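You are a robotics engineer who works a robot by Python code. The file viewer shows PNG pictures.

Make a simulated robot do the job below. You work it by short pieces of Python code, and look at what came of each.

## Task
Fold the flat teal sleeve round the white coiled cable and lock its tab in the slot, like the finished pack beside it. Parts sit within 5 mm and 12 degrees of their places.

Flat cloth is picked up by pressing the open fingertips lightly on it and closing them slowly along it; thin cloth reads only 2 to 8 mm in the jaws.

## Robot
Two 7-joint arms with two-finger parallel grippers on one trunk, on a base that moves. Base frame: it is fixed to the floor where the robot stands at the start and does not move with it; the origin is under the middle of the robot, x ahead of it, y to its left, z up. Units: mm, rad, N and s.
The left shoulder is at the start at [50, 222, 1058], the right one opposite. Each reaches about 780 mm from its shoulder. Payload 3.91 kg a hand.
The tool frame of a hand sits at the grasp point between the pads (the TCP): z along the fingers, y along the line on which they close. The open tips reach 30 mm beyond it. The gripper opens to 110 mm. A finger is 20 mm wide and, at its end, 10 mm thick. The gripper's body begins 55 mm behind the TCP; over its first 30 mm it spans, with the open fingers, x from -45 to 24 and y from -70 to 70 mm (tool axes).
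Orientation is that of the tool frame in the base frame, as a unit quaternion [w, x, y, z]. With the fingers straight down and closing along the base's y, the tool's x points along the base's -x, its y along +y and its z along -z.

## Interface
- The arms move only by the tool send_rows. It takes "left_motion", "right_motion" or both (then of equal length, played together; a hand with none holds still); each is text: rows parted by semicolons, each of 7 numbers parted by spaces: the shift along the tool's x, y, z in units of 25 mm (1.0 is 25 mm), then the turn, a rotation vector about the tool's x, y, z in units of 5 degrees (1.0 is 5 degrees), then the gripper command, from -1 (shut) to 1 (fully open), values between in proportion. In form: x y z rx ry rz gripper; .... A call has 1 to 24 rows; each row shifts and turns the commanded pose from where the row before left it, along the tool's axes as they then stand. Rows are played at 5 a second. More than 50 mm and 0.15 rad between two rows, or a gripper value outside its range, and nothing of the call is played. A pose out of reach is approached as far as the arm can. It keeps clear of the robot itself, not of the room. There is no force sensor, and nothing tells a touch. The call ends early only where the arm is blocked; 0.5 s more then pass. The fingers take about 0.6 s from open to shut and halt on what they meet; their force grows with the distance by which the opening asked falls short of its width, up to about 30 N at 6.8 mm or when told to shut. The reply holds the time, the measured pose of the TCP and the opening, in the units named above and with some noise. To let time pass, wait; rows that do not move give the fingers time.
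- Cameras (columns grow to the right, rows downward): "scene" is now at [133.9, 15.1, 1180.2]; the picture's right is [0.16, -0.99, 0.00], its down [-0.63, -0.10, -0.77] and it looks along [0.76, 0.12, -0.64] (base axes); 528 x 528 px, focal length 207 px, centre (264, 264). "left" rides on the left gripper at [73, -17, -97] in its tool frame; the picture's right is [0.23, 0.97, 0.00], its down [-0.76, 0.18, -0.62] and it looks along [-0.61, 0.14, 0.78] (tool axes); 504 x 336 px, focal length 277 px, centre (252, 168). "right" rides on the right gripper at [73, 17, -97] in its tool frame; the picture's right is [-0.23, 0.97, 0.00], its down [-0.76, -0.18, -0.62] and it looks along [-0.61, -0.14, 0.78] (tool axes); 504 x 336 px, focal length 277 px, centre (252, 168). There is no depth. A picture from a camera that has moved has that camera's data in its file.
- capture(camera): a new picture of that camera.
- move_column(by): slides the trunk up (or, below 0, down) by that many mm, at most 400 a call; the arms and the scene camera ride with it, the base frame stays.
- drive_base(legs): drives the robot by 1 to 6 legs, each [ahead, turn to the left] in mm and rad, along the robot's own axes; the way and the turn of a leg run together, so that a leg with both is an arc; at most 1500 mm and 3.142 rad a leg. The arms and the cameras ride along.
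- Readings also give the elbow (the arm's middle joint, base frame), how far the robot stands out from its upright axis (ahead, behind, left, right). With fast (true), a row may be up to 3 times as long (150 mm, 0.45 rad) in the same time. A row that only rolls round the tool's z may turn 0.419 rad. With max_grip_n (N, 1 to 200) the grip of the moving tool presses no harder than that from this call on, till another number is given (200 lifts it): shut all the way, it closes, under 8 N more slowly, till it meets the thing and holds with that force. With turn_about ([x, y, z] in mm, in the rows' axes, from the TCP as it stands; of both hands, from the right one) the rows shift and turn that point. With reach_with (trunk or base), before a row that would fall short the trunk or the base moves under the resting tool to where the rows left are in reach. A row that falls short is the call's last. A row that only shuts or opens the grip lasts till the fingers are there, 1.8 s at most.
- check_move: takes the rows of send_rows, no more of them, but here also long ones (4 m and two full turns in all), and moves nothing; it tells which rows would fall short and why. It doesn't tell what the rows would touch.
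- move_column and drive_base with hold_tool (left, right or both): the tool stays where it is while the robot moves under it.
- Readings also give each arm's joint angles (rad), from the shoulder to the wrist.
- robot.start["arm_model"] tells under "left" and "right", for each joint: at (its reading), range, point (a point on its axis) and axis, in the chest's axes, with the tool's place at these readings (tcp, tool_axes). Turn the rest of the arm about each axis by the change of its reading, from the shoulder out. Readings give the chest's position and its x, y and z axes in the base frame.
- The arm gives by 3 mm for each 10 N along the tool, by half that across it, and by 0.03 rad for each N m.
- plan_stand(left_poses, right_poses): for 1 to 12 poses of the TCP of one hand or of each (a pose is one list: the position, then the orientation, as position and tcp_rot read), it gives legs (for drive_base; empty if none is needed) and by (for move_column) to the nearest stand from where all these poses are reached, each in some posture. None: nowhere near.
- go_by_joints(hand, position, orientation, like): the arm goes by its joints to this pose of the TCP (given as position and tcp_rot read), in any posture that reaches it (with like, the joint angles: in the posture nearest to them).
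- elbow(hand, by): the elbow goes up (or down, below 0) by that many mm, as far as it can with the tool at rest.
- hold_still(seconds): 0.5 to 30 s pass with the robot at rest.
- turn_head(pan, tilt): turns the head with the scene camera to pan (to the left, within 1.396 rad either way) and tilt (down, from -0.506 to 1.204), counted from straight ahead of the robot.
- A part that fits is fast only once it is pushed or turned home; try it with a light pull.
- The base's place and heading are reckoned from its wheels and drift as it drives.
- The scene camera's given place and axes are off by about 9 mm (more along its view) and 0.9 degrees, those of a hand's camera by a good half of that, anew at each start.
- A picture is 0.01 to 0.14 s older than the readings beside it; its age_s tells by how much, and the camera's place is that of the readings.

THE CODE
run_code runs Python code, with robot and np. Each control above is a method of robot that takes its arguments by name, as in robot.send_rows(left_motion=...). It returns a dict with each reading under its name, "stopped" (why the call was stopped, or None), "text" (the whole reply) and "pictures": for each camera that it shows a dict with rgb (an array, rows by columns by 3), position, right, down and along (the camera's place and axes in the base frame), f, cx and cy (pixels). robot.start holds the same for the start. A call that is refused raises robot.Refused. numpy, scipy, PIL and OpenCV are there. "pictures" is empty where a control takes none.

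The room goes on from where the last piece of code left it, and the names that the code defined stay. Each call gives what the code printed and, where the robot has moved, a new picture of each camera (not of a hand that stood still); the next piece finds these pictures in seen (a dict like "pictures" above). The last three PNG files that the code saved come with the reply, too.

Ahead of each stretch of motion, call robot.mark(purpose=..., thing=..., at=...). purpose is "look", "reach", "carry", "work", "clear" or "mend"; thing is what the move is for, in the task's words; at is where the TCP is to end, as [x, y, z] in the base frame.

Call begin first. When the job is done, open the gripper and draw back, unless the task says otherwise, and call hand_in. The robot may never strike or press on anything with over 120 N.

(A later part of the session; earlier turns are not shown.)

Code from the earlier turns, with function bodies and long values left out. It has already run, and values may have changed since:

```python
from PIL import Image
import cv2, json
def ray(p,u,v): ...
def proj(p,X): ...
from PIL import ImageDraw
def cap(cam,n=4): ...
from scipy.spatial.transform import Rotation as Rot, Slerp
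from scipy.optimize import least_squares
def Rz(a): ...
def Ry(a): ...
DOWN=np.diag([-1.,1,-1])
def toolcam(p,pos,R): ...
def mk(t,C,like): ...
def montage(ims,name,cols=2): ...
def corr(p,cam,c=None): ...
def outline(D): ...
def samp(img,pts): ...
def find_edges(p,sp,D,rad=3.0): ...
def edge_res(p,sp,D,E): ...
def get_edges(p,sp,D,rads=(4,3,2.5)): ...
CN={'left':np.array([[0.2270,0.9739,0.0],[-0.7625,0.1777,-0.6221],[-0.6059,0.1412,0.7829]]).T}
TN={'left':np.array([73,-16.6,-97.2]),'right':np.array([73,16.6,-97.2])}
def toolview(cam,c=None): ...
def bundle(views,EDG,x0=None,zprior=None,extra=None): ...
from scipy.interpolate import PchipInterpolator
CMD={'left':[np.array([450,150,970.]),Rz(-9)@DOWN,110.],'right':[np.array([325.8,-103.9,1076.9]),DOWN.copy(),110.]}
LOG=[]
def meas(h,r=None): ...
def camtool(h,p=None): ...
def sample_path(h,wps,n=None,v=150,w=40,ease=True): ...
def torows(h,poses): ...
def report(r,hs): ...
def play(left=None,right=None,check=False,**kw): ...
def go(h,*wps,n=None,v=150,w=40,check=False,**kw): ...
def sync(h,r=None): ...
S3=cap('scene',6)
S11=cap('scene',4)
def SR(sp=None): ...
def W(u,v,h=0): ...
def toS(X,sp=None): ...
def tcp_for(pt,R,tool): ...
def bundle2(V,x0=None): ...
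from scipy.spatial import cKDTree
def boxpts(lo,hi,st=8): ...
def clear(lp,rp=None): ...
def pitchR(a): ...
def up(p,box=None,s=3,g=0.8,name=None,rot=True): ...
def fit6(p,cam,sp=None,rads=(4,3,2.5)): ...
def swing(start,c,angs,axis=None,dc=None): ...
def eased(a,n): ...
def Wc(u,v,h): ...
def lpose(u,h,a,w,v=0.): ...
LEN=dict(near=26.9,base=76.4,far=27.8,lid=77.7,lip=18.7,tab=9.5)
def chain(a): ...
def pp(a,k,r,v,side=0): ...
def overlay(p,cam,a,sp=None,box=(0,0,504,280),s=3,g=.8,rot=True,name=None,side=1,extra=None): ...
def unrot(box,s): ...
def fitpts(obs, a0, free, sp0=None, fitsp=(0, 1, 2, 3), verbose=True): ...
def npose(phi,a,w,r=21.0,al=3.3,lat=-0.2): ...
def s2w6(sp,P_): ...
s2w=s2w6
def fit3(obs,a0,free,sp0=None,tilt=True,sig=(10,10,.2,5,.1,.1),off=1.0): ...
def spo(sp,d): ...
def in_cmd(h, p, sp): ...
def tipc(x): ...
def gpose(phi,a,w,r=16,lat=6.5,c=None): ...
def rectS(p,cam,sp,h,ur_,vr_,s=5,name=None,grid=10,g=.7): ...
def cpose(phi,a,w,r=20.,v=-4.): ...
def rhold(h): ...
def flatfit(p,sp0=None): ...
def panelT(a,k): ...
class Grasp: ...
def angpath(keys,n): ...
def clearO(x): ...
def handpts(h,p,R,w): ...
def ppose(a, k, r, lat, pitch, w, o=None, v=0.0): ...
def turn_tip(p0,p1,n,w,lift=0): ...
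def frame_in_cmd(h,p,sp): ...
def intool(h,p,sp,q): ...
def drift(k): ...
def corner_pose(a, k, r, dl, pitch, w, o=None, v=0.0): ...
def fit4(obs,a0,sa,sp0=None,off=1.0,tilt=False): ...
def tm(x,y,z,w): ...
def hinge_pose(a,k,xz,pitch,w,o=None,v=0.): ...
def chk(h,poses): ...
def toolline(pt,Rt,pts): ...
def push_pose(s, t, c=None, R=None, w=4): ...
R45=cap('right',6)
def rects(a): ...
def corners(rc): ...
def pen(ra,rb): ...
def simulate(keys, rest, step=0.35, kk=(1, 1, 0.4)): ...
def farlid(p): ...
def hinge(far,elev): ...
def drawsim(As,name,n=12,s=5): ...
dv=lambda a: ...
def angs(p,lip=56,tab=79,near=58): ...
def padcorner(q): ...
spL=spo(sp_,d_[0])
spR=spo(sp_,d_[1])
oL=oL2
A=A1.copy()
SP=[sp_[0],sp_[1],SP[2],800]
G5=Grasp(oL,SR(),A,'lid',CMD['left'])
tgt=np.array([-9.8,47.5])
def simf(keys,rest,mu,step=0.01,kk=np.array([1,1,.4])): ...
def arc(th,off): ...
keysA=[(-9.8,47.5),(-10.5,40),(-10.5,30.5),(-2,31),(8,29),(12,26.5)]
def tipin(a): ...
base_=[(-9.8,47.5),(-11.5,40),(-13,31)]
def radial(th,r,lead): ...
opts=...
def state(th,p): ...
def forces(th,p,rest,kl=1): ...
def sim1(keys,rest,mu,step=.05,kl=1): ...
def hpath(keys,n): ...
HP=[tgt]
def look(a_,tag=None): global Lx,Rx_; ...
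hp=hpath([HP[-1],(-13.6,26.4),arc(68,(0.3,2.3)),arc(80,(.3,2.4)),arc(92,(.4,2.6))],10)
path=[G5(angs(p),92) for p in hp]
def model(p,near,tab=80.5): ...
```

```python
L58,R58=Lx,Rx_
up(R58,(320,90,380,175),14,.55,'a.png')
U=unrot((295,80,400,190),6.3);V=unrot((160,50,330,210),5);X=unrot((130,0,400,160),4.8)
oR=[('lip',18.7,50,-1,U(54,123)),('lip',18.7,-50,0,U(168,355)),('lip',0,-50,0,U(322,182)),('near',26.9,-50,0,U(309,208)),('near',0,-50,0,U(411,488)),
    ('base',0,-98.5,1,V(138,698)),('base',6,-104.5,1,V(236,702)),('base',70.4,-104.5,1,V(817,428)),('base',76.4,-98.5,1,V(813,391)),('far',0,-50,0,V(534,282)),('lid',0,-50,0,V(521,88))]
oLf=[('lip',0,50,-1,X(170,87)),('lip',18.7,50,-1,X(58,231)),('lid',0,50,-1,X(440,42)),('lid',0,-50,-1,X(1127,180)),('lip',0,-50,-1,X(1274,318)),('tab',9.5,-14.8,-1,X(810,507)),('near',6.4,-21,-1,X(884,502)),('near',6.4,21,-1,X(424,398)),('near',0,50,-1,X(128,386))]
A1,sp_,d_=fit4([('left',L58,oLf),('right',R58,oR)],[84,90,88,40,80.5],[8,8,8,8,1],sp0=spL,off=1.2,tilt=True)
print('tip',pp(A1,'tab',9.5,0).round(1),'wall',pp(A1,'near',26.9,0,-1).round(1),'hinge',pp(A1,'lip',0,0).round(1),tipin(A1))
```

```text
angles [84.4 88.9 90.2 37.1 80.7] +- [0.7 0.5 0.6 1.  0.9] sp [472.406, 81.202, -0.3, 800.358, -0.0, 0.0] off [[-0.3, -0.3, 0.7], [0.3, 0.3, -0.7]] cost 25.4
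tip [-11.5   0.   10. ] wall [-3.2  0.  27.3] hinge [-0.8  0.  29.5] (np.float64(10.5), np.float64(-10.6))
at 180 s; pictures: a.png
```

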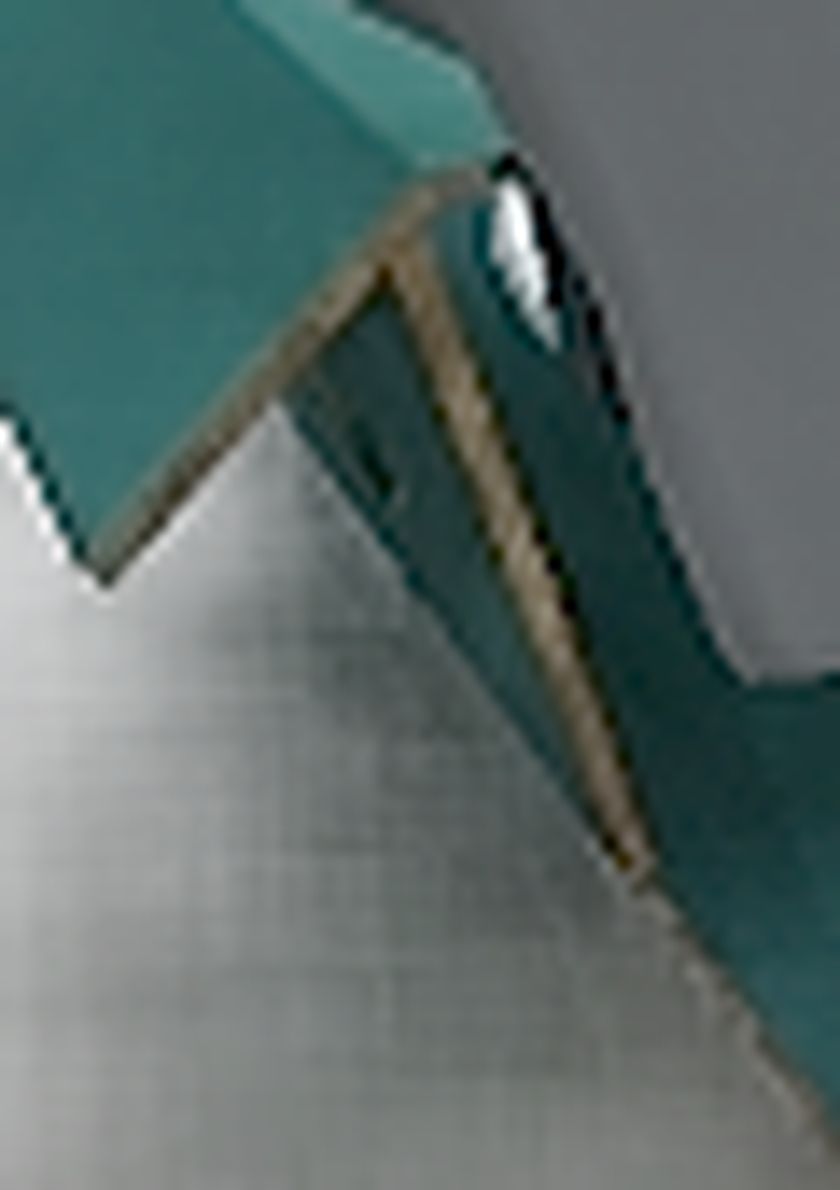

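```python
spL=spo(sp_,d_[0]);spR=spo(sp_,d_[1]);A=A1.copy()
# rectified view of the right hand's own fingers in the tool plane x=+8
pt_,Rt_=camtool('right',R45);pc=corr(R45,'right');s=8
zs=np.arange(-60,36,1/s);ys=np.arange(-40,40,1/s);Z,Y=np.meshgrid(zs,ys,indexing='ij')
P=pt_+np.c_[np.full(Z.size,8.),Y.ravel(),Z.ravel()]@Rt_.T
uv=proj(pc,P).astype(np.float32).reshape(Z.shape+(2,))
im=Image.fromarray(cv2.remap((255*(R45['rgb']/255.)**.5).astype(np.uint8),uv[...,0]-.5,uv[...,1]-.5,cv2.INTER_CUBIC));d=ImageDraw.Draw(im)
for z in range(-60,36,10): d.line([(0,(z+60)*s),(640,(z+60)*s)],fill='red');d.text((2,(z+60)*s),str(z),fill='yellow')
for y in range(-40,40,10): d.line([((y+40)*s,0),((y+40)*s,768)],fill='red');d.text(((y+40)*s,2),str(y),fill='yellow')
im.save('a.png')
ptR,RtR=camtool('right',R58)
def w2s(sp,P): return (np.atleast_2d(P)-s2w(sp,[(0,0,0)])[0])@SR(sp)
print(w2s(spR,[ptR+RtR@np.array(q) for q in [(10,20.3,29.3),(-10,20.3,29.3),(10,-20.3,29.3),(-10,-20.3,29.3)]]).round(1))
oR_,QR_=frame_in_cmd('right',R58,spR);print(oR_,np.degrees(Rot.from_matrix(QR_@SR().T).as_rotvec()))
oL3,QL3=frame_in_cmd('left',L58,spL);print(oL3,oL)
up(cap('scene',4),(160,270,340,400),7,.7,'b.png',rot=False)
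```

```text
[[ 16.5 -83.    1.3]
 [ 22.3 -67.8  12.9]
 [ 54.5 -97.3   1.4]
 [ 60.3 -82.1  13. ]]
[473.4749676   80.66361139 796.15425947] [-0.3734085   0.38048399  0.71360092]
[474.57183628  84.0385664  799.7400638 ] [472.73821058  84.89255877 799.41340664]
at 180 s; pictures: a.png, b.png
```

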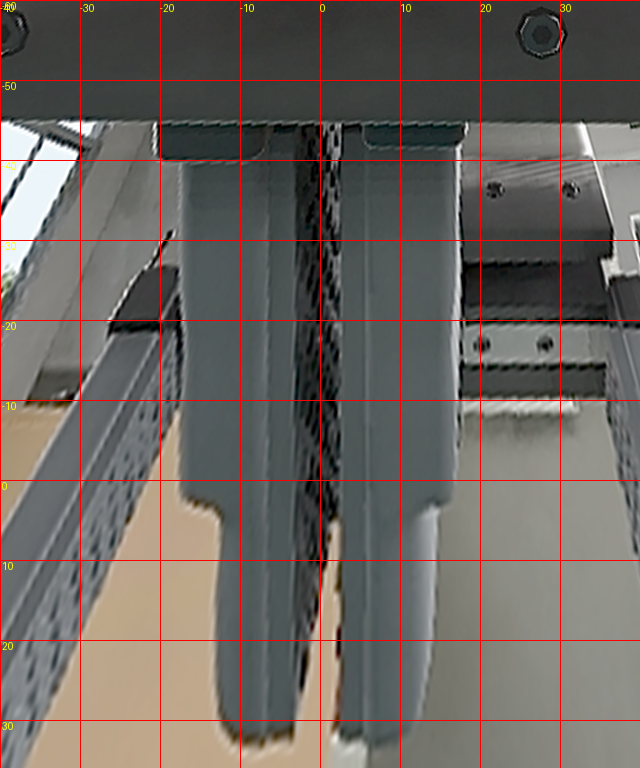

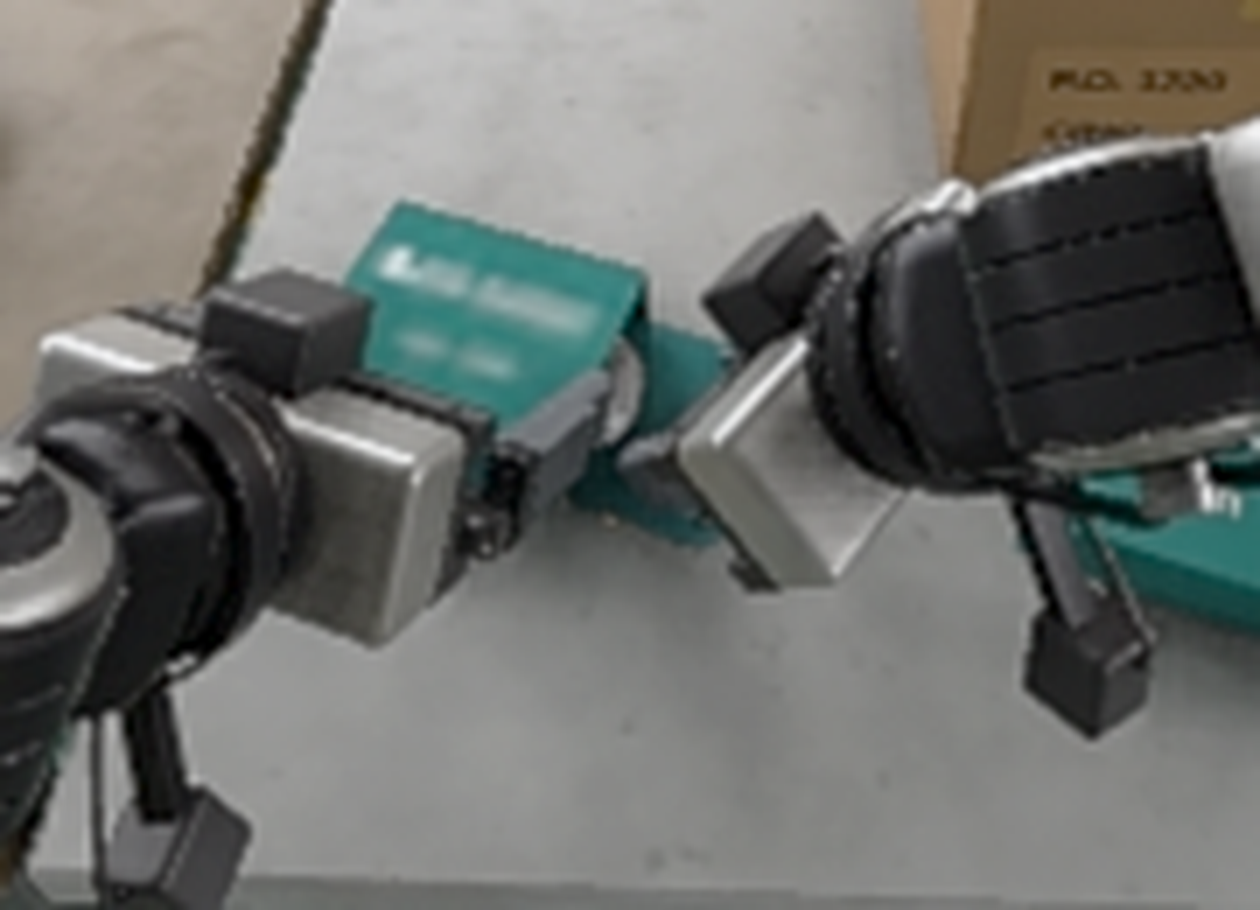

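```python
def surf(lo,hi,st):
    P=boxpts(lo,hi,st);m=np.any((np.abs(P-np.array(lo))<1e-6)|(np.abs(P-np.array(hi))<1e-6),axis=1);return P[m]
def hp2(h,p,R,w):
    o={}
    for nm,s in (('f+',1),('f-',-1)):
        P=np.vstack([surf([-10,0,3],[10,11,30],2),surf([-10,0,-40],[10,15.5,3],2),surf([-11,0,-55],[11,19,-40],3)]);P[:,1]=s*(P[:,1]+w/2);o[nm]=P
    o['body']=np.vstack([surf([-24,-70,-110],[24,70,-55],4),surf([-47,-28,-125],[-24,28,-70],5)])
    th=np.linspace(0,2*np.pi,36,endpoint=False);o['wrist']=np.array([[45*np.cos(t),45*np.sin(t),z] for t in th for z in np.arange(-235,-105,8)])
    o['cam']=TN[h]+surf([-14,-14,-28],[14,14,0],4)@CN[h].T
    return {k:p+v@R.T for k,v in o.items()}
# finished pack from an earlier scene picture
for lg in LOG[::-1]:
    rr=lg[1]
    if abs(rr.get('time',0)-142)<1.5 or False: print(rr.keys());break
print([k for k in LOG[-1][1].keys()])
print(w2s(spR,[ptR+RtR@np.array([0,20,29.3])]))
```

```text
['stopped', 'text', 'clock', 'left_position', 'left_tcp_rot', 'left_gripper_width', 'left_joint angles', 'left_elbow', 'right_position', 'right_tcp_rot', 'right_gripper_width', 'right_joint angles', 'right_elbow', "left joints allow a turn about the tool's z of", 'trunk travel left (down, up)', 'robot x, y, heading', 'stands out', 'chest position', 'chest axes', 'head pan, tilt', 'pictures']
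[[ 19.67996518 -75.50553661   7.11957608]]
at 180 s; pictures: none, as the robot has not moved
```

```python
print([(i,round(l[1]['clock'],1),list(l[1]['pictures'].keys())) for i,l in list(enumerate(LOG))[-22:]])
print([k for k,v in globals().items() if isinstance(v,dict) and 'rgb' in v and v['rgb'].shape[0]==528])
print(robot.start['pictures'].keys())
```

```text
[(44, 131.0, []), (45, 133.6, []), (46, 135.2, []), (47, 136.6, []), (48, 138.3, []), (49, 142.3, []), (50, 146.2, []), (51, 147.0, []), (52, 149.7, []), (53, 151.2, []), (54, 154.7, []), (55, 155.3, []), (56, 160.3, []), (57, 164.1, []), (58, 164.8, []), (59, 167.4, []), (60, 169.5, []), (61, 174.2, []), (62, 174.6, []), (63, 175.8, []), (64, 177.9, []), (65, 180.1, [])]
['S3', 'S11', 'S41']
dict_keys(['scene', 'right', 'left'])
at 180 s; pictures: none, as the robot has not moved
```

```python
S0=robot.start['pictures']['scene']
def hit(p,cam,u,v,z):
    o,d=ray(corr(p,cam),u,v);return o+d*(z-o[2])/d[2]
S58=cap('scene',4)
ims=[]
for p in (S3,S11,S58):
    ims.append(rectS(p,'scene',SP,0,(-110,160),(-400,-130),s=1.6,grid=50))
    ims.append(rectS(p,'scene',SP,29,(-110,160),(-400,-130),s=1.6,grid=50))
montage(ims[0::2]+ims[1::2],'a.png',cols=3)
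```

```text
at 180 s; pictures: a.png
```

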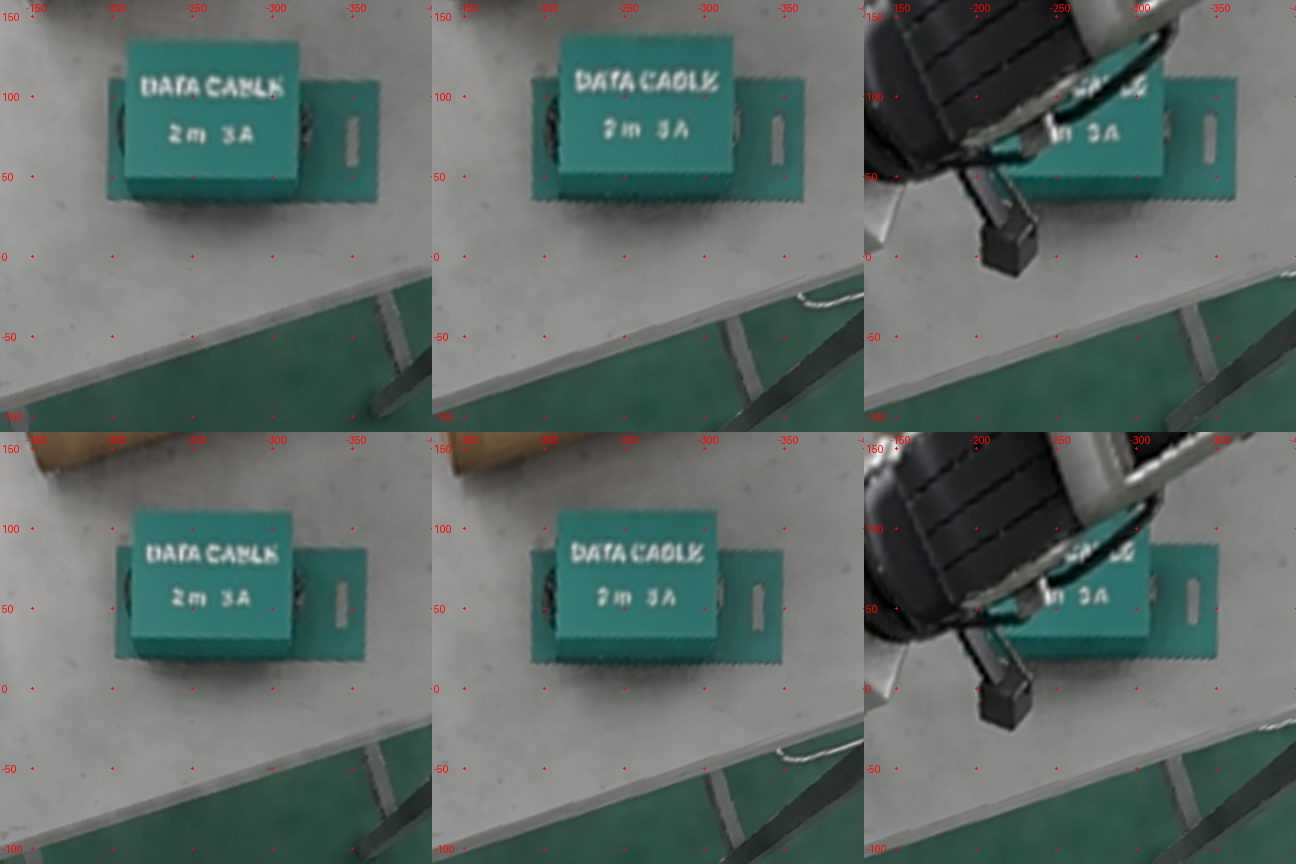

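```python
def pivot_pose(P,T,lean,o=None):
    # sleeve-frame pose with the far finger's lower inner corner at P and the near finger's upper inner corner at T
    P,T=np.array(P,float),np.array(T,float);w=np.sqrt(np.sum((T-P)**2)-400)
    def f(x):
        R=Rz(x[0])@Ry(-lean)@DOWN@Rz(x[1]);return R@np.array([-20,w,0])-(T-P)
    x=least_squares(f,[60,0]).x;R=Rz(x[0])@Ry(-lean)@DOWN@Rz(x[1])
    return P-R@np.array([10,-w/2,29.3]),R,w,x
print((Rz(70)@Ry(-35)@DOWN).round(2))
def left_in_sleeve(hinge_):
    x=G5(angs(hinge_),99);return SR().T@(x[0]-oL),SR().T@x[1],99.3
def clr2(rp,lp):
    a=hp2('right',*rp[:3]);b=hp2('left',*lp);out={}
    for kb,vb in b.items():
        t=cKDTree(vb)
        for ka,va in a.items():
            dmin=t.query(va,distance_upper_bound=30)[0].min()
            if dmin<25: out[ka+'/L'+kb]=round(dmin,1)
    return out,{k:round(v[:,2].min(),1) for k,v in a.items() if k!='wrist'}
for P in ((54.5,-97.3,1.3),(66,-88,1.3)):
  for lean in (40,45,50):
    for T,hg in (((-14,-45,21),(-.5,31.5)),((-1.9,-45,16.5),(-.8,28.4))):
        rp=pivot_pose(P,T,lean);print(P,lean,T,'w %.1f'%rp[2],rp[3].round(1),*clr2(rp,left_in_sleeve(hg)))
```

```text
[[-0.28 -0.94  0.2 ]
 [-0.77  0.34  0.54]
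 [-0.57  0.   -0.82]]
(54.5, -97.3, 1.3) 40 (-14, -45, 21) w 86.1 [68.4  7.2] {'f+/Lf-': np.float64(5.2), 'body/Lf-': np.float64(11.5), 'f+/Lbody': np.float64(8.4), 'body/Lbody': np.float64(4.2)} {'f+': np.float64(7.7), 'f-': np.float64(-0.1), 'body': np.float64(54.8), 'cam': np.float64(46.4)}
(54.5, -97.3, 1.3) 40 (-1.9, -45, 16.5) w 75.8 [60.8  2.8] {'f+/Lf-': np.float64(0.4), 'body/Lf-': np.float64(3.9), 'f+/Lbody': np.float64(10.2), 'body/Lbody': np.float64(1.2)} {'f+': np.float64(3.1), 'f-': np.float64(0.4), 'body': np.float64(55.9), 'cam': np.float64(43.5)}
(54.5, -97.3, 1.3) 45 (-14, -45, 21) w 86.1 [65.9  5.3] {'f+/Lf-': np.float64(9.4), 'body/Lf-': np.float64(15.7), 'f+/Lbody': np.float64(11.1), 'body/Lbody': np.float64(8.5)} {'f+': np.float64(6.4), 'f-': np.float64(0.1), 'body': np.float64(49.3), 'cam': np.float64(33.6)}
(54.5, -97.3, 1.3) 45 (-1.9, -45, 16.5) w 75.8 [58.6  1.1] {'f+/Lf-': np.float64(3.6), 'body/Lf-': np.float64(7.5), 'f+/Lbody': np.float64(12.2), 'body/Lbody': np.float64(2.2)} {'f+': np.float64(1.9), 'f-': np.float64(0.7), 'body': np.float64(50.6), 'cam': np.float64(30.9)}
(54.5, -97.3, 1.3) 50 (-14, -45, 21) w 86.1 [63.7  3.8] {'f+/Lf-': np.float64(12.8), 'body/Lf-': np.float64(19.3), 'f+/Lbody': np.float64(13.9), 'body/Lbody': np.float64(12.4)} {'f+': np.float64(5.3), 'f-': np.float64(0.3), 'body': np.float64(43.4), 'cam': np.float64(20.8)}
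(54.5, -97.3, 1.3) 50 (-1.9, -45, 16.5) w 75.8 [56.7 -0.1] {'f+/Lf-': np.float64(6.7), 'body/Lf-': np.float64(10.6), 'f+/Lbody': np.float64(14.2), 'body/Lbody': np.float64(4.4)} {'f+': np.float64(0.7), 'f-': np.float64(0.9), 'body': np.float64(44.6), 'cam': np.float64(18.1)}
(66, -88, 1.3) 40 (-14, -45, 21) w 90.8 [76.7  6.8] {'f+/Lf-': np.float64(4.8), 'body/Lf-': np.float64(13.5), 'f+/Lbody': np.float64(14.1), 'body/Lbody': np.float64(10.1)} {'f+': np.float64(7.7), 'f-': np.float64(-0.1), 'body': np.float64(55.1), 'cam': np.float64(46.4)}
(66, -88, 1.3) 40 (-1.9, -45, 16.5) w 79.3 [70.7  2.7] {'f+/Lf-': np.float64(0.6), 'body/Lf-': np.float64(7.7), 'f+/Lbody': np.float64(18.0), 'body/Lbody': np.float64(5.2)} {'f+': np.float64(3.1), 'f-': np.float64(0.4), 'body': np.float64(56.0), 'cam': np.float64(43.5)}
(66, -88, 1.3) 45 (-14, -45, 21) w 90.8 [74.3  5. ] {'f+/Lf-': np.float64(8.1), 'body/Lf-': np.float64(18.3), 'f+/Lbody': np.float64(17.5), 'body/Lbody': np.float64(15.1)} {'f+': np.float64(6.4), 'f-': np.float64(0.1), 'body': np.float64(49.5), 'cam': np.float64(33.6)}
(66, -88, 1.3) 45 (-1.9, -45, 16.5) w 79.3 [68.6  1.1] {'f+/Lf-': np.float64(2.4), 'body/Lf-': np.float64(12.1), 'f+/Lbody': np.float64(20.8), 'body/Lbody': np.float64(10.1)} {'f+': np.float64(1.9), 'f-': np.float64(0.7), 'body': np.float64(50.6), 'cam': np.float64(30.9)}
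(66, -88, 1.3) 50 (-14, -45, 21) w 90.8 [72.2  3.6] {'f+/Lf-': np.float64(11.2), 'body/Lf-': np.float64(22.5), 'f+/Lbody': np.float64(20.8), 'body/Lbody': np.float64(19.8)} {'f+': np.float64(5.3), 'f-': np.float64(0.3), 'body': np.float64(43.6), 'cam': np.float64(20.7)}
(66, -88, 1.3) 50 (-1.9, -45, 16.5) w 79.3 [66.8 -0.1] {'f+/Lf-': np.float64(5.4), 'body/Lf-': np.float64(16.1), 'f+/Lbody': np.float64(23.2), 'body/Lbody': np.float64(14.2)} {'f+': np.float64(0.7), 'f-': np.float64(0.9), 'body': np.float64(44.6), 'cam': np.float64(18.1)}
at 180 s; pictures: none, as the robot has not moved
```

```python
QS=SR([0,0,-0.300,0]);oRc=np.array([471.7,81.9,799.5])
def rpose(P,T,lean=50,o=None):
    p,R,w,x=pivot_pose(P,T,lean);o=oRc if o is None else o
    return [o+QS@p,QS@R,w]
def right_in_sleeve(x): return QS.T@(x[0]-oRc),QS.T@x[1],x[2]
def sleeve_pts(a):
    P=[]
    for k in ('near','far','lid','lip'):
        P+=[pp(a,k,r_,v,sd) for r_ in np.arange(0,LEN[k]+.1,1.) for v in (-50,-48,-45,-40) for sd in (-1,1)]
    P+=list(surf([12,-57,1.2],[68,-40,21.2],2));return np.array(P)
pR,RR,wR=CMD['right']
w0=[pR+[0,0,8],RR,41]
w1=rpose((60,-97,7),(-12,-63,21),44)
w2=rpose((65,-92,5.5),(-21,-55,24),49)
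w3=rpose((66,-88,4),(-20,-45,25),50)
path=sample_path('right',[w0,w1,w2,w3],n=14)
tS=cKDTree(sleeve_pts(A));lp=left_in_sleeve((-.5,30.5))
for x in path:
    rp=right_in_sleeve(x);hp_=hp2('right',*rp)
    print(round(x[2]),{k:round(float(tS.query(hp_[k])[0].min()),1) for k in ('f+','f-')},*[{k:float(v) for k,v in d.items()} for d in clr2(rp,lp)])
play(right=path+[rpose((66,-88,1.3),(-12,-45,22)),rpose((66,-88,1.3),(-1.9,-45,17))],check=True)
```

```text
41 {'f+': 7.1, 'f-': 25.5} {'f+/Lf-': 8.9, 'body/Lf-': 16.6, 'body/Lbody': 15.6} {'f+': 2.3, 'f-': 2.3, 'body': 63.8, 'cam': 55.2}
41 {'f+': 7.0, 'f-': 25.5} {'f+/Lf-': 6.8, 'body/Lf-': 16.7, 'body/Lbody': 15.3} {'f+': 6.0, 'f-': 6.0, 'body': 67.6, 'cam': 59.0}
46 {'f+': 6.4, 'f-': 25.7} {'f+/Lf-': 6.8, 'body/Lf-': 18.7, 'body/Lbody': 17.4} {'f+': 6.2, 'f-': 6.1, 'body': 66.5, 'cam': 56.5}
52 {'f+': 7.5, 'f-': 26.1} {'f+/Lf-': 7.4, 'body/Lf-': 21.7, 'body/Lbody': 20.4} {'f+': 6.3, 'f-': 6.2, 'body': 65.0, 'cam': 53.4}
58 {'f+': 9.1, 'f-': 26.5} {'f+/Lf-': 9.3, 'body/Lbody': 23.5} {'f+': 6.4, 'f-': 6.3, 'body': 63.3, 'cam': 49.8}
65 {'f+': 11.7, 'f-': 26.7} {'f+/Lf-': 12.4} {'f+': 6.5, 'f-': 6.3, 'body': 61.4, 'cam': 45.9}
72 {'f+': 10.9, 'f-': 26.5} {'f+/Lf-': 13.6} {'f+': 6.6, 'f-': 6.4, 'body': 59.5, 'cam': 41.8}
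79 {'f+': 11.0, 'f-': 25.5} {'f+/Lf-': 15.2} {'f+': 6.7, 'f-': 6.4, 'body': 57.4, 'cam': 37.7}
85 {'f+': 9.5, 'f-': 24.5} {'f+/Lf-': 15.4} {'f+': 7.3, 'f-': 5.7, 'body': 54.2, 'cam': 33.3}
90 {'f+': 8.0, 'f-': 23.0} {'f+/Lf-': 15.5} {'f+': 8.0, 'f-': 5.0, 'body': 51.2, 'cam': 29.2}
94 {'f+': 7.6, 'f-': 21.8} {'f+/Lf-': 15.0, 'f+/Lbody': 23.5} {'f+': 8.6, 'f-': 4.4, 'body': 49.0, 'cam': 26.4}
95 {'f+': 6.4, 'f-': 20.8} {'f+/Lf-': 13.4, 'f+/Lbody': 21.1} {'f+': 8.8, 'f-': 3.8, 'body': 47.8, 'cam': 25.5}
96 {'f+': 5.9, 'f-': 19.8} {'f+/Lf-': 11.8, 'f+/Lbody': 18.9, 'body/Lbody': 24.3} {'f+': 9.1, 'f-': 3.3, 'body': 46.9, 'cam': 24.7}
96 {'f+': 5.8, 'f-': 18.9} {'f+/Lf-': 10.5, 'f+/Lbody': 17.2, 'body/Lbody': 21.8} {'f+': 9.3, 'f-': 2.9, 'body': 46.2, 'cam': 24.2}
every row is in reach
at 180 s; pictures: scene
```

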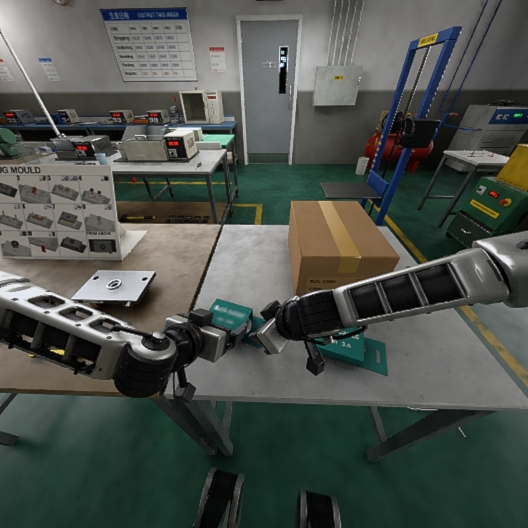

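```python
w0=[pR+[0,0,7],RR,42]
w2=rpose((66,-91,5),(-20,-55,24),50)
pathR=sample_path('right',[w0,w1,w2],n=12)
hp=hpath([HP[-1],(1.6,31.5)],3)
pathL=[G5(angs(p),92) for p in hp]
robot.mark(purpose='reach',thing='lip of the teal sleeve',at=w2[0].round(0).tolist())
r=play(left=pathL,right=pathR);HP.append(hp[-1])
L59=cap('left',6);R59=cap('right',6)
a_=np.array([84,89,89,48,80.6])
overlay(R59,'right',a_,spR,box=(100,20,440,230),s=3.9,g=.55,name='a.png')
up(R59,(100,20,440,230),3.9,.55,'b.png')
overlay(L59,'left',a_,spL,box=(0,0,410,170),s=3.2,g=.55,name='c.png')
```

```text
left at [472.9  80.9 850.9] err [-0.8 -3.7 -0.1] [-0.1  0.   0.1] w 99.3 q [1.47, 0.91, -2.13, 2.43, 0.1, -1.26, 1.77]
right at [460.8 -13.9 832.7] err [-0.1  0.2 -0.1] [0.2 0.1 0.2] w 92.7 q [1.42, 0.48, -1.98, 1.98, -2.62, 0.47, -2.15]
at 183 s; pictures: scene, right, a.png, b.png, c.png
```

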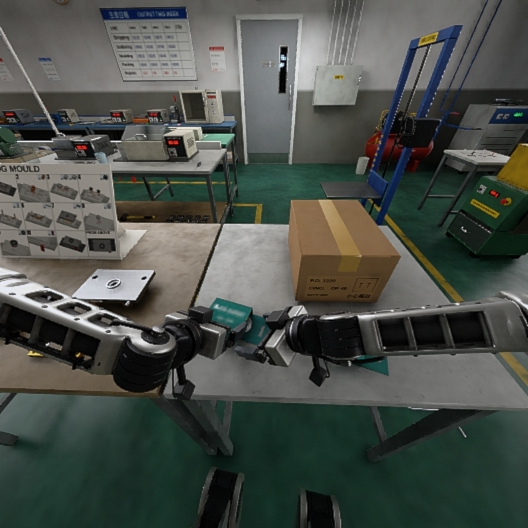

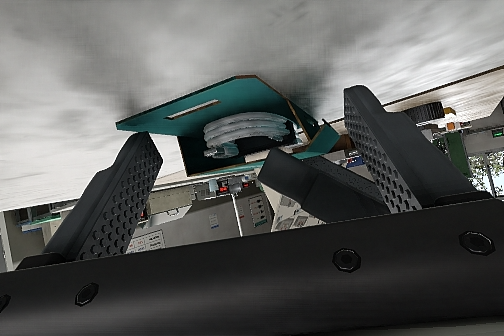

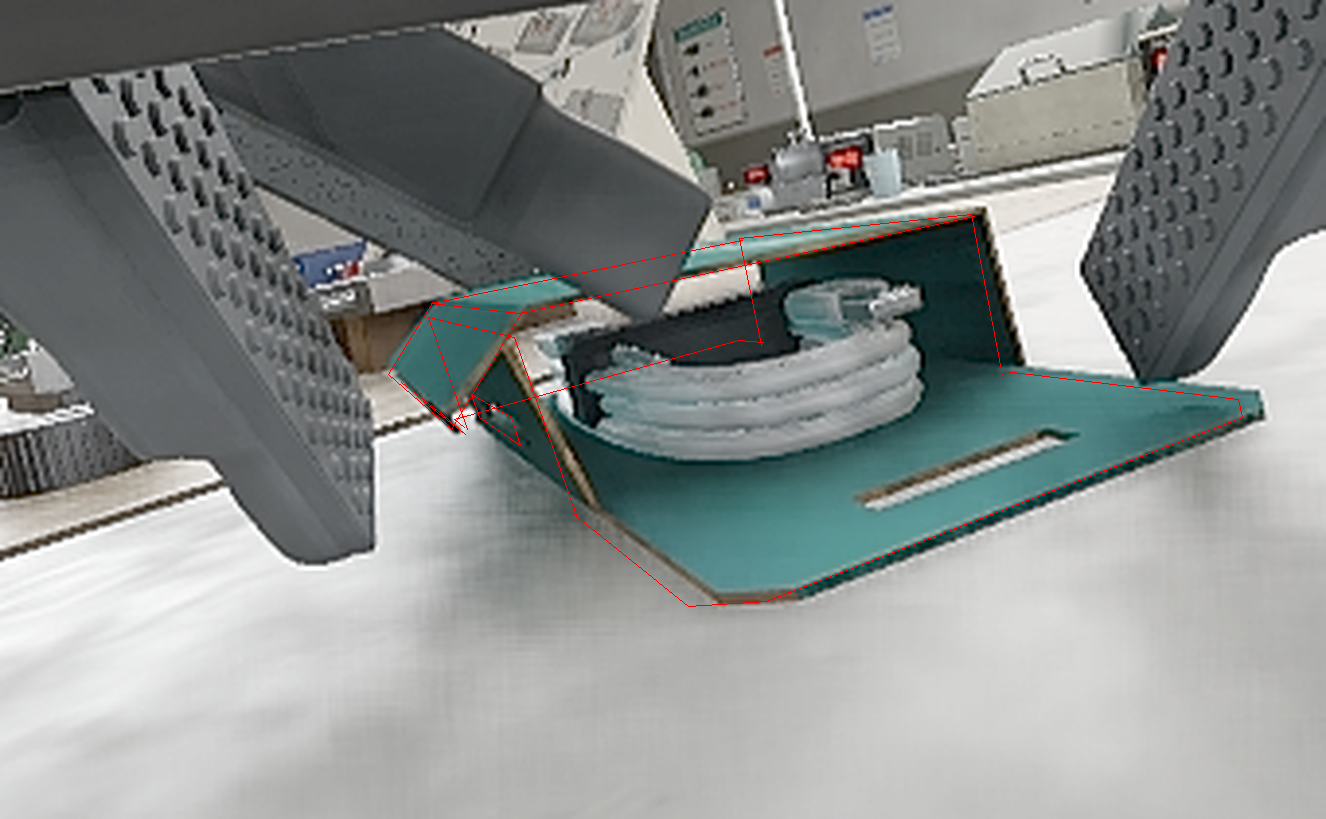

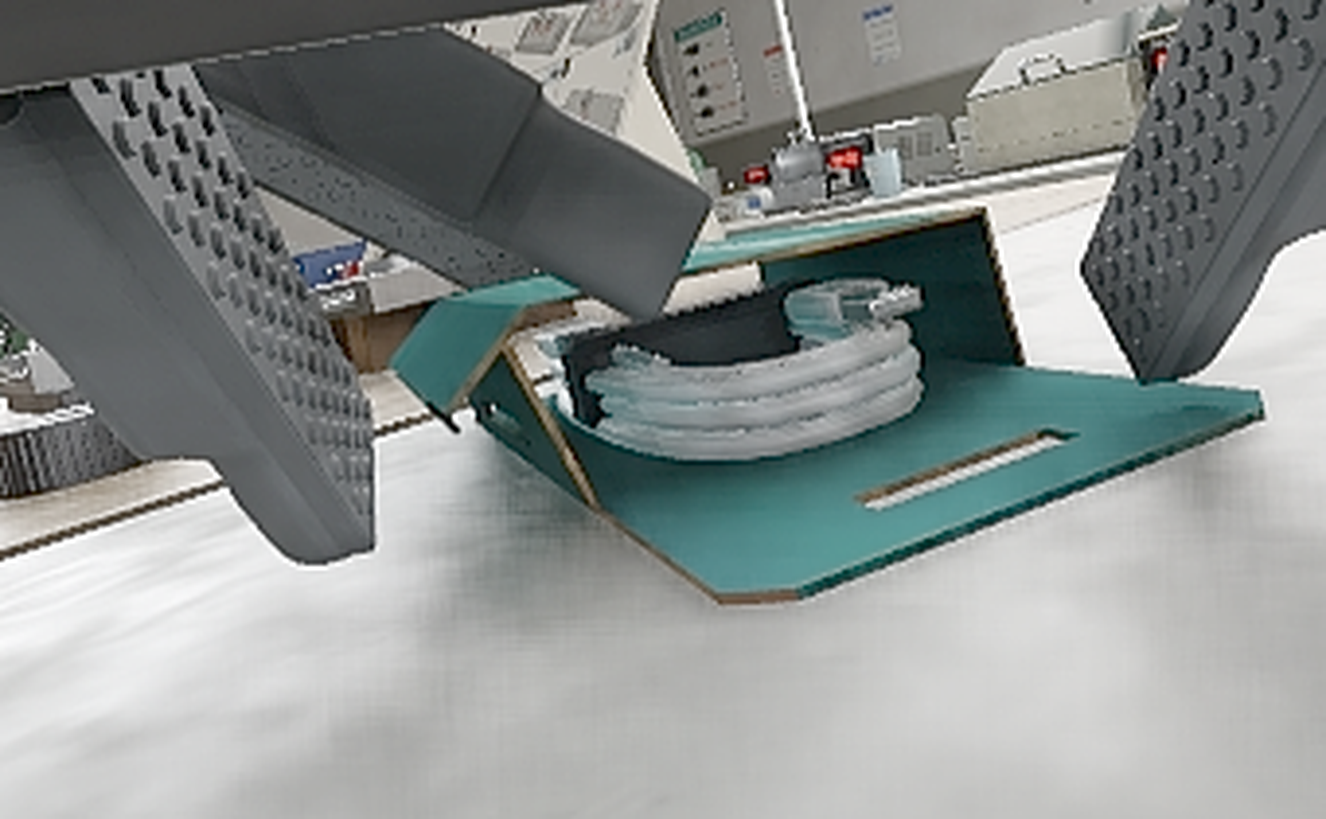

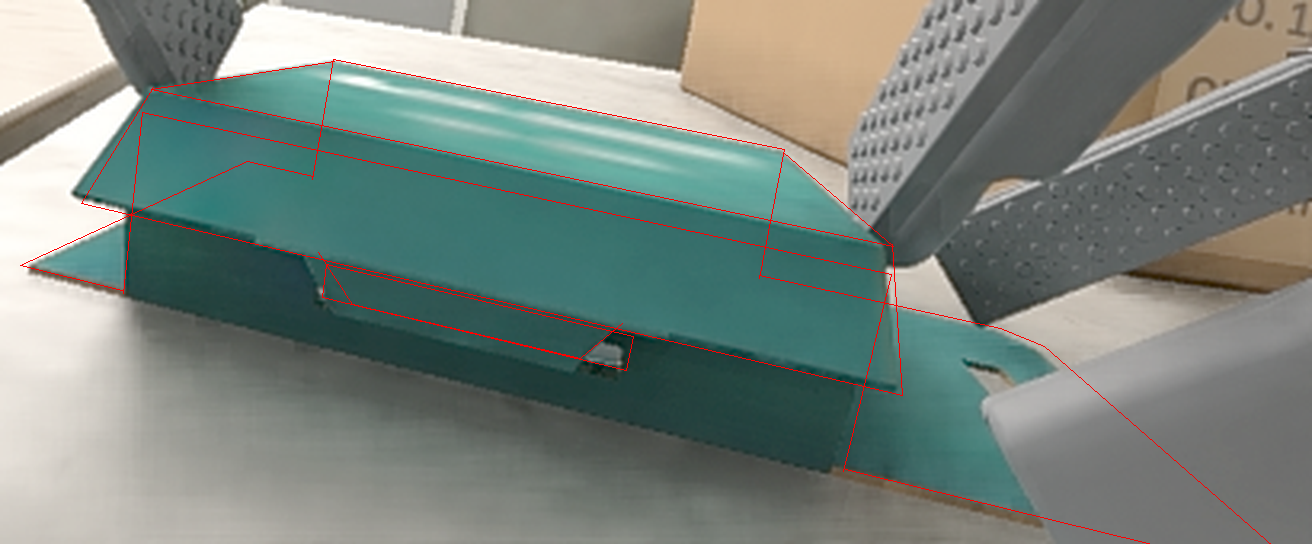

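```python
up(R59,(270,90,350,170),14,.5,'a.png')
U=unrot((100,20,440,230),3.9);X=unrot((0,0,410,170),3.2)
oR=[('lip',18.7,50,-1,U(389,366)),('lip',0,50,-1,U(438,298)),('lip',18.7,-50,0,U(447,413)),('lip',0,-50,0,U(523,309)),('near',26.9,-50,0,U(505,343)),('near',0,-50,0,U(598,508)),('tab',9.5,-14.8,0,U(458,431)),
    ('base',0,-98.5,1,U(720,593)),('base',6,-104.5,1,U(800,589)),('base',70.4,-104.5,1,U(1264,410)),('base',76.4,-98.5,1,U(1259,391)),('far',0,-50,0,U(1023,365)),('lid',0,-50,0,U(981,211)),('lid',0,50,1,U(759,263))]
oLf=[('lip',0,50,-1,X(149,90)),('lip',18.7,50,-1,X(72,191)),('lid',0,50,-1,X(330,60)),('lid',0,-50,-1,X(787,152)),('lip',0,-50,-1,X(886,243)),('lip',18.7,-50,-1,X(896,384)),('tab',9.5,-14.8,-1,X(574,374)),('tab',9.5,14.8,-1,X(334,315)),('near',0,50,-1,X(124,295)),('base',0,66,1,X(27,268)),('near',0,-50,-1,X(832,472))]
A1,sp_,d_=fit4([('left',L59,oLf),('right',R59,oR)],[80,94,84,42,80.6],[8,8,8,8,1],sp0=spR,off=1.2,tilt=True)
print('tip',pp(A1,'tab',9.5,0).round(1),'wall',pp(A1,'near',26.9,0,-1).round(1),'hinge',pp(A1,'lip',0,0).round(1),tipin(A1))
spL=spo(sp_,d_[0]);spR=spo(sp_,d_[1]);A=A1.copy()
ptR,RtR=camtool('right',R59);wv=92.7/2
print(w2s(spR,[ptR+RtR@np.array(q) for q in [(10,wv,29.3),(-10,wv,29.3),(10,-wv,29.3),(-10,-wv,29.3)]]).round(1))
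oR_,QR_=frame_in_cmd('right',R59,spR);print(oR_,np.degrees(Rot.from_matrix(QR_@QS.T).as_rotvec()))
oL3,QL3=frame_in_cmd('left',L59,spL);print(oL3,oL,np.degrees(Rot.from_matrix(QL3@SR().T).as_rotvec()))
q=intool('left',L59,spL,[pp(A1,'lid',r_,v) for r_ in (0,77.7) for v in (50,-50)]);print(q.round(1),padcorner(q))
ex=[toolline(ptR,RtR,[(10,s*wv,10),(10,s*wv,29.3),(-10,s*wv,29.3),(-10,s*wv,10)]) for s in (1,-1)]
overlay(R59,'right',A,spR,box=(100,20,440,230),s=3.9,g=.55,name='b.png',extra=ex)
overlay(L59,'left',A,spL,box=(0,0,410,170),s=3.2,g=.55,name='c.png',extra=ex)
```

```text
angles [74.  94.1 83.7 41.6 80. ] +- [0.8 0.5 0.5 0.8 0.8] sp [476.106, 80.76, -0.309, 799.53, -0.007, 0.003] off [[-0.9, 0.1, 0.4], [0.9, -0.1, -0.4]] cost 79.7
tip [-13.    0.   11.2] wall [-8.   0.  26.3] hinge [-3.2  0.  31.3] (np.float64(13.8), np.float64(-9.6))
[[-28.  -68.3   8.8]
 [-24.3 -56.   24.1]
 [ 61.8 -90.9   4.9]
 [ 65.5 -78.6  20.2]]
[476.79609603  80.96463469 799.25385412] [-0.198215   -0.05241432 -0.67560881]
[476.5597379   83.30601808 799.64518532] [472.73821058  84.89255877 799.41340664] [0.02638152 0.06915924 0.22874309]
[[-32.   50.2  74.4]
 [-32.8 -49.8  74.3]
 [ 15.7  49.9  13.1]
 [ 14.9 -50.1  12.9]] (np.float64(61.602732764001864), np.float64(5.84231319705551))
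at 183 s; pictures: a.png, b.png, c.png
```

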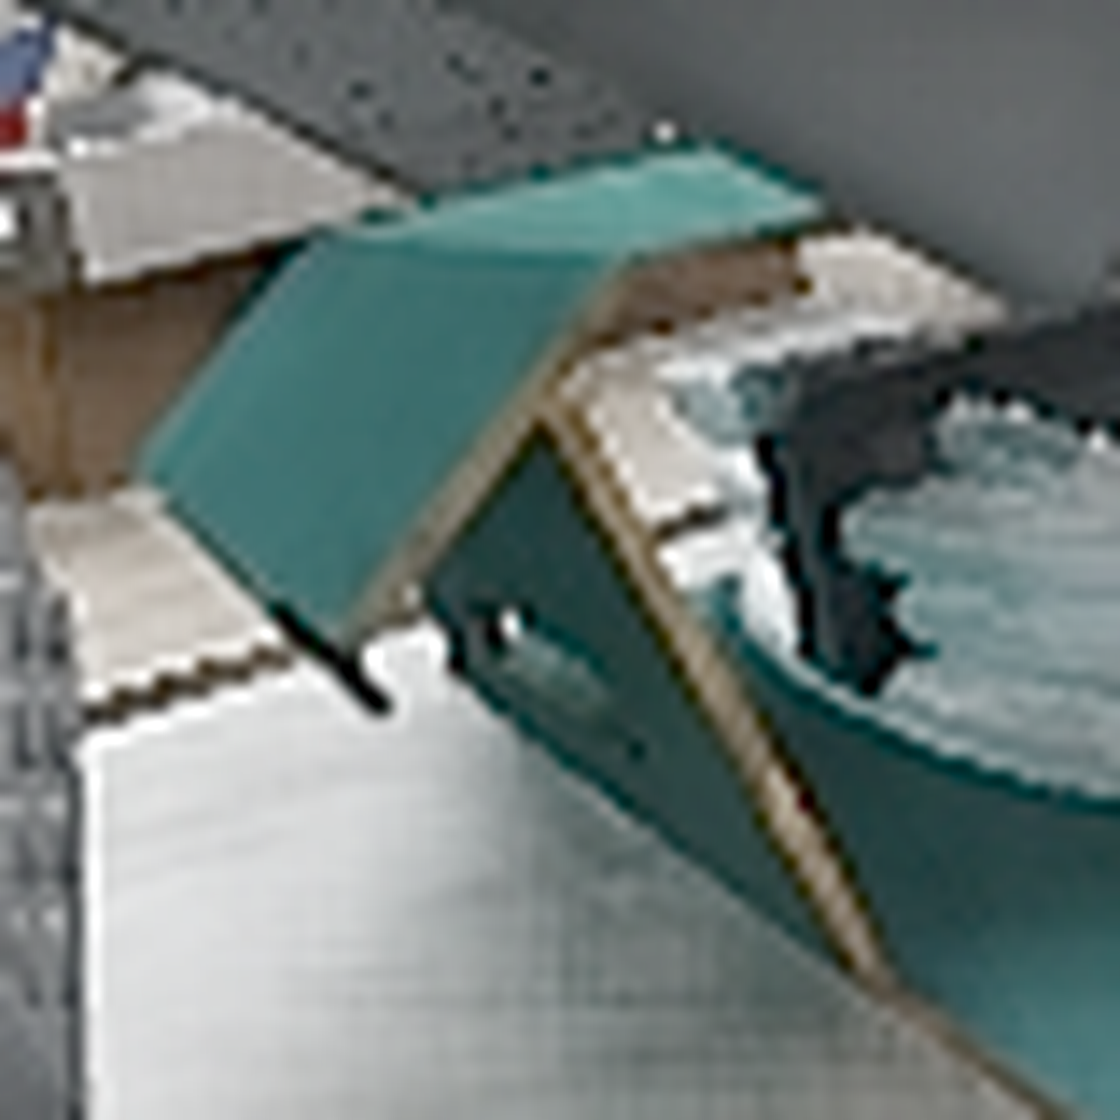

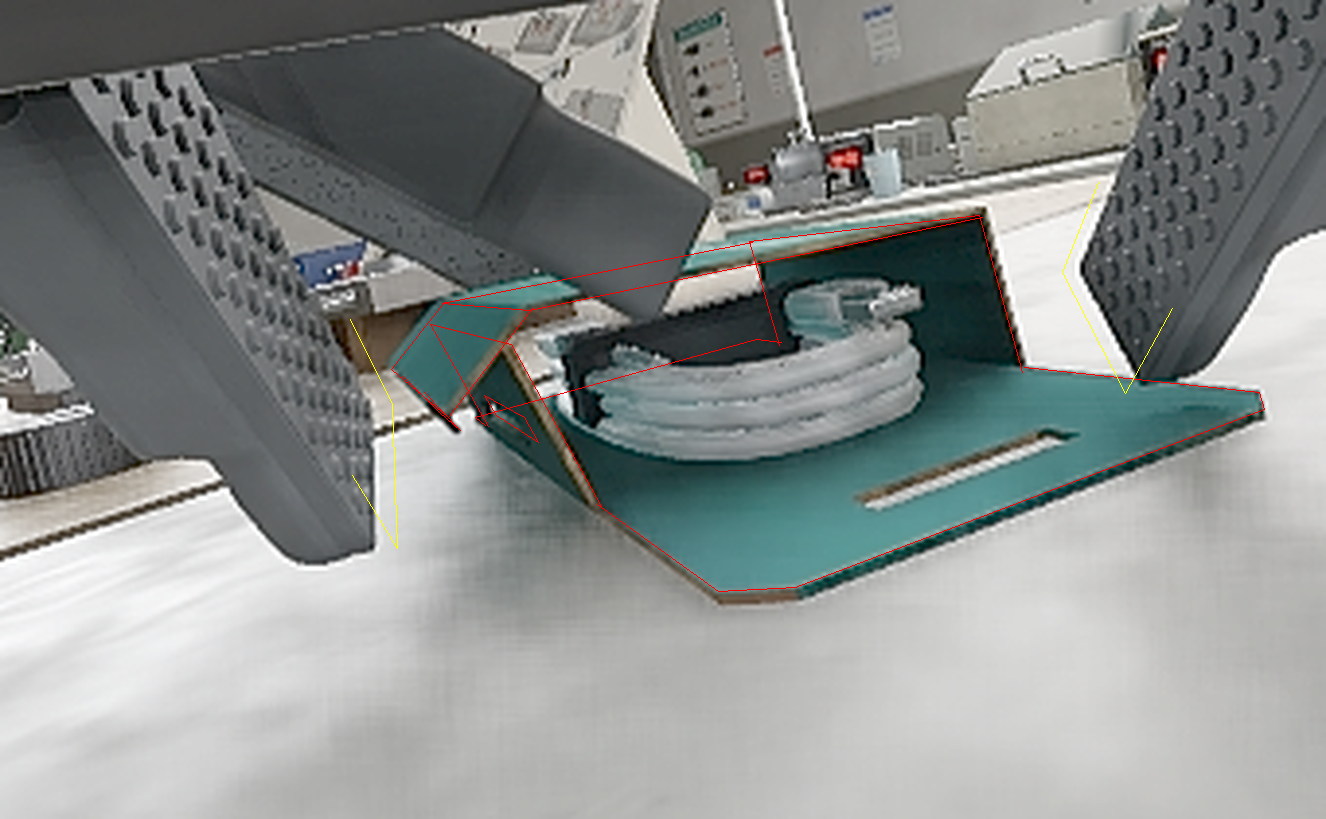

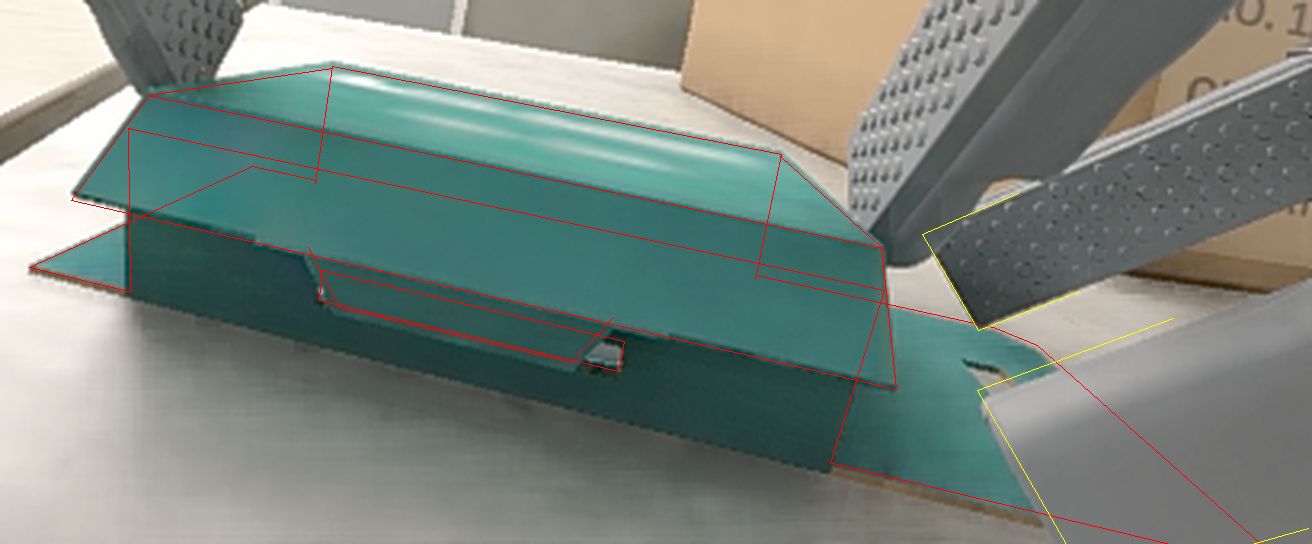

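```python
QS=SR([0,0,-0.309,0]);oRc=oR_+QS@np.array([-0.3,2.2,0.3])
oL=oL3.copy();G5=Grasp(oL,SR(),A,'lid',CMD['left']);HP=[chain(A)['lip'][0]]
def lip_by_finger(rp,hg):
    P=boxpts([-10,0,10],[10,10,29.3],.5);P[:,1]+=rp[2]/2;P=rp[0]+P@rp[1].T;P=P[P[:,1]>-50]
    v=P[:,[0,2]]-hg;L=np.linalg.norm(v,axis=1);m=L<18.7
    if not m.any(): return None
    psi=np.degrees(np.arctan2(v[m,1],v[m,0])%(2*np.pi)+np.arcsin(.6/L[m]));i=psi.argmax();f_,l_=farlid(hg)
    return psi[i]-f_-l_,L[m][i],P[m][i,1]
PV=(66,-88,1.3)
for T,hg in (((-21,-45,29),(-3.2,31.3)),((-16,-45,28),(1,32.6)),((-11,-45,25.5),(1,32.6)),((-7.5,-45,23.5),(1,32.3)),((-4.5,-45,21),(0.8,31)),((-2.5,-45,19),(0.3,29.6)),((-1.2,-45,17.2),(0,28.6))):
    rp=pivot_pose(PV,T,50);lf=lip_by_finger(rp,np.array(hg))
    s_=''
    if lf: 
        a=angs(hg,lf[0],80.5,90);s_=(np.round(lf,1),'tip',pp(a,'tab',9.5,0)[[0,2]].round(1),'crease',pp(a,'tab',0,0)[[0,2]].round(1))
    print(T,hg,'w %.1f'%rp[2],rp[3].round(1),s_,{k:float(v) for k,v in clr2(rp,left_in_sleeve(hg))[0].items()})
```

```text
(-21, -45, 29) (-3.2, 31.3) w 98.9 [77.6  9.6] (array([ 14.7,  18.6, -45.9]), 'tip', array([-21. ,  17.8]), 'crease', array([-21.5,  27.3])) {'f+/Lf-': 7.6, 'f+/Lbody': 17.9, 'body/Lbody': 23.8}
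(-16, -45, 28) (1, 32.6) w 94.3 [76.3  9.2] (array([ 24.1,  18.6, -46.2]), 'tip', array([-14.6,  16.6]), 'crease', array([-16.5,  25.9])) {'f+/Lf-': 9.3, 'f+/Lbody': 18.9, 'body/Lbody': 22.5}
(-11, -45, 25.5) (1, 32.6) w 89.2 [74.1  7.6] (array([ 45.8,  18.4, -48.7]), 'tip', array([-7.6, 12. ]), 'crease', array([-12.8,  19.9])) {'f+/Lf-': 8.5, 'body/Lf-': 23.5, 'f+/Lbody': 21.0, 'body/Lbody': 20.5}
(-7.5, -45, 23.5) (1, 32.3) w 85.7 [72.3  6.1] (array([ 58.7,  18.4, -49.6]), 'tip', array([-2.7, 10.3]), 'crease', array([-9.5, 16.8])) {'f+/Lf-': 7.8, 'body/Lf-': 21.5, 'f+/Lbody': 21.6, 'body/Lbody': 18.9}
(-4.5, -45, 21) (0.8, 31) w 82.5 [70.2  4. ] (array([ 68.8,  18.2, -49.9]), 'tip', array([1.4, 8.7]), 'crease', array([-6.6, 13.8])) {'f+/Lf-': 6.9, 'body/Lf-': 19.5, 'f+/Lbody': 22.1, 'body/Lbody': 17.1}
(-2.5, -45, 19) (0.3, 29.6) w 80.3 [68.5  2.2] (array([ 79.3,  11. , -45. ]), 'tip', array([5.4, 7.9]), 'crease', array([-3.5, 11.3])) {'f+/Lf-': 5.9, 'body/Lf-': 17.9, 'f+/Lbody': 22.5, 'body/Lbody': 15.7}
(-1.2, -45, 17.2) (0, 28.6) w 78.9 [67.   0.5] (array([ 87.2,  11.5, -45. ]), 'tip', array([8.3, 7.9]), 'crease', array([-1. ,  9.9])) {'f+/Lf-': 5.6, 'body/Lf-': 16.7, 'f+/Lbody': 22.8, 'body/Lbody': 14.5}
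at 183 s; pictures: none, as the robot has not moved
```

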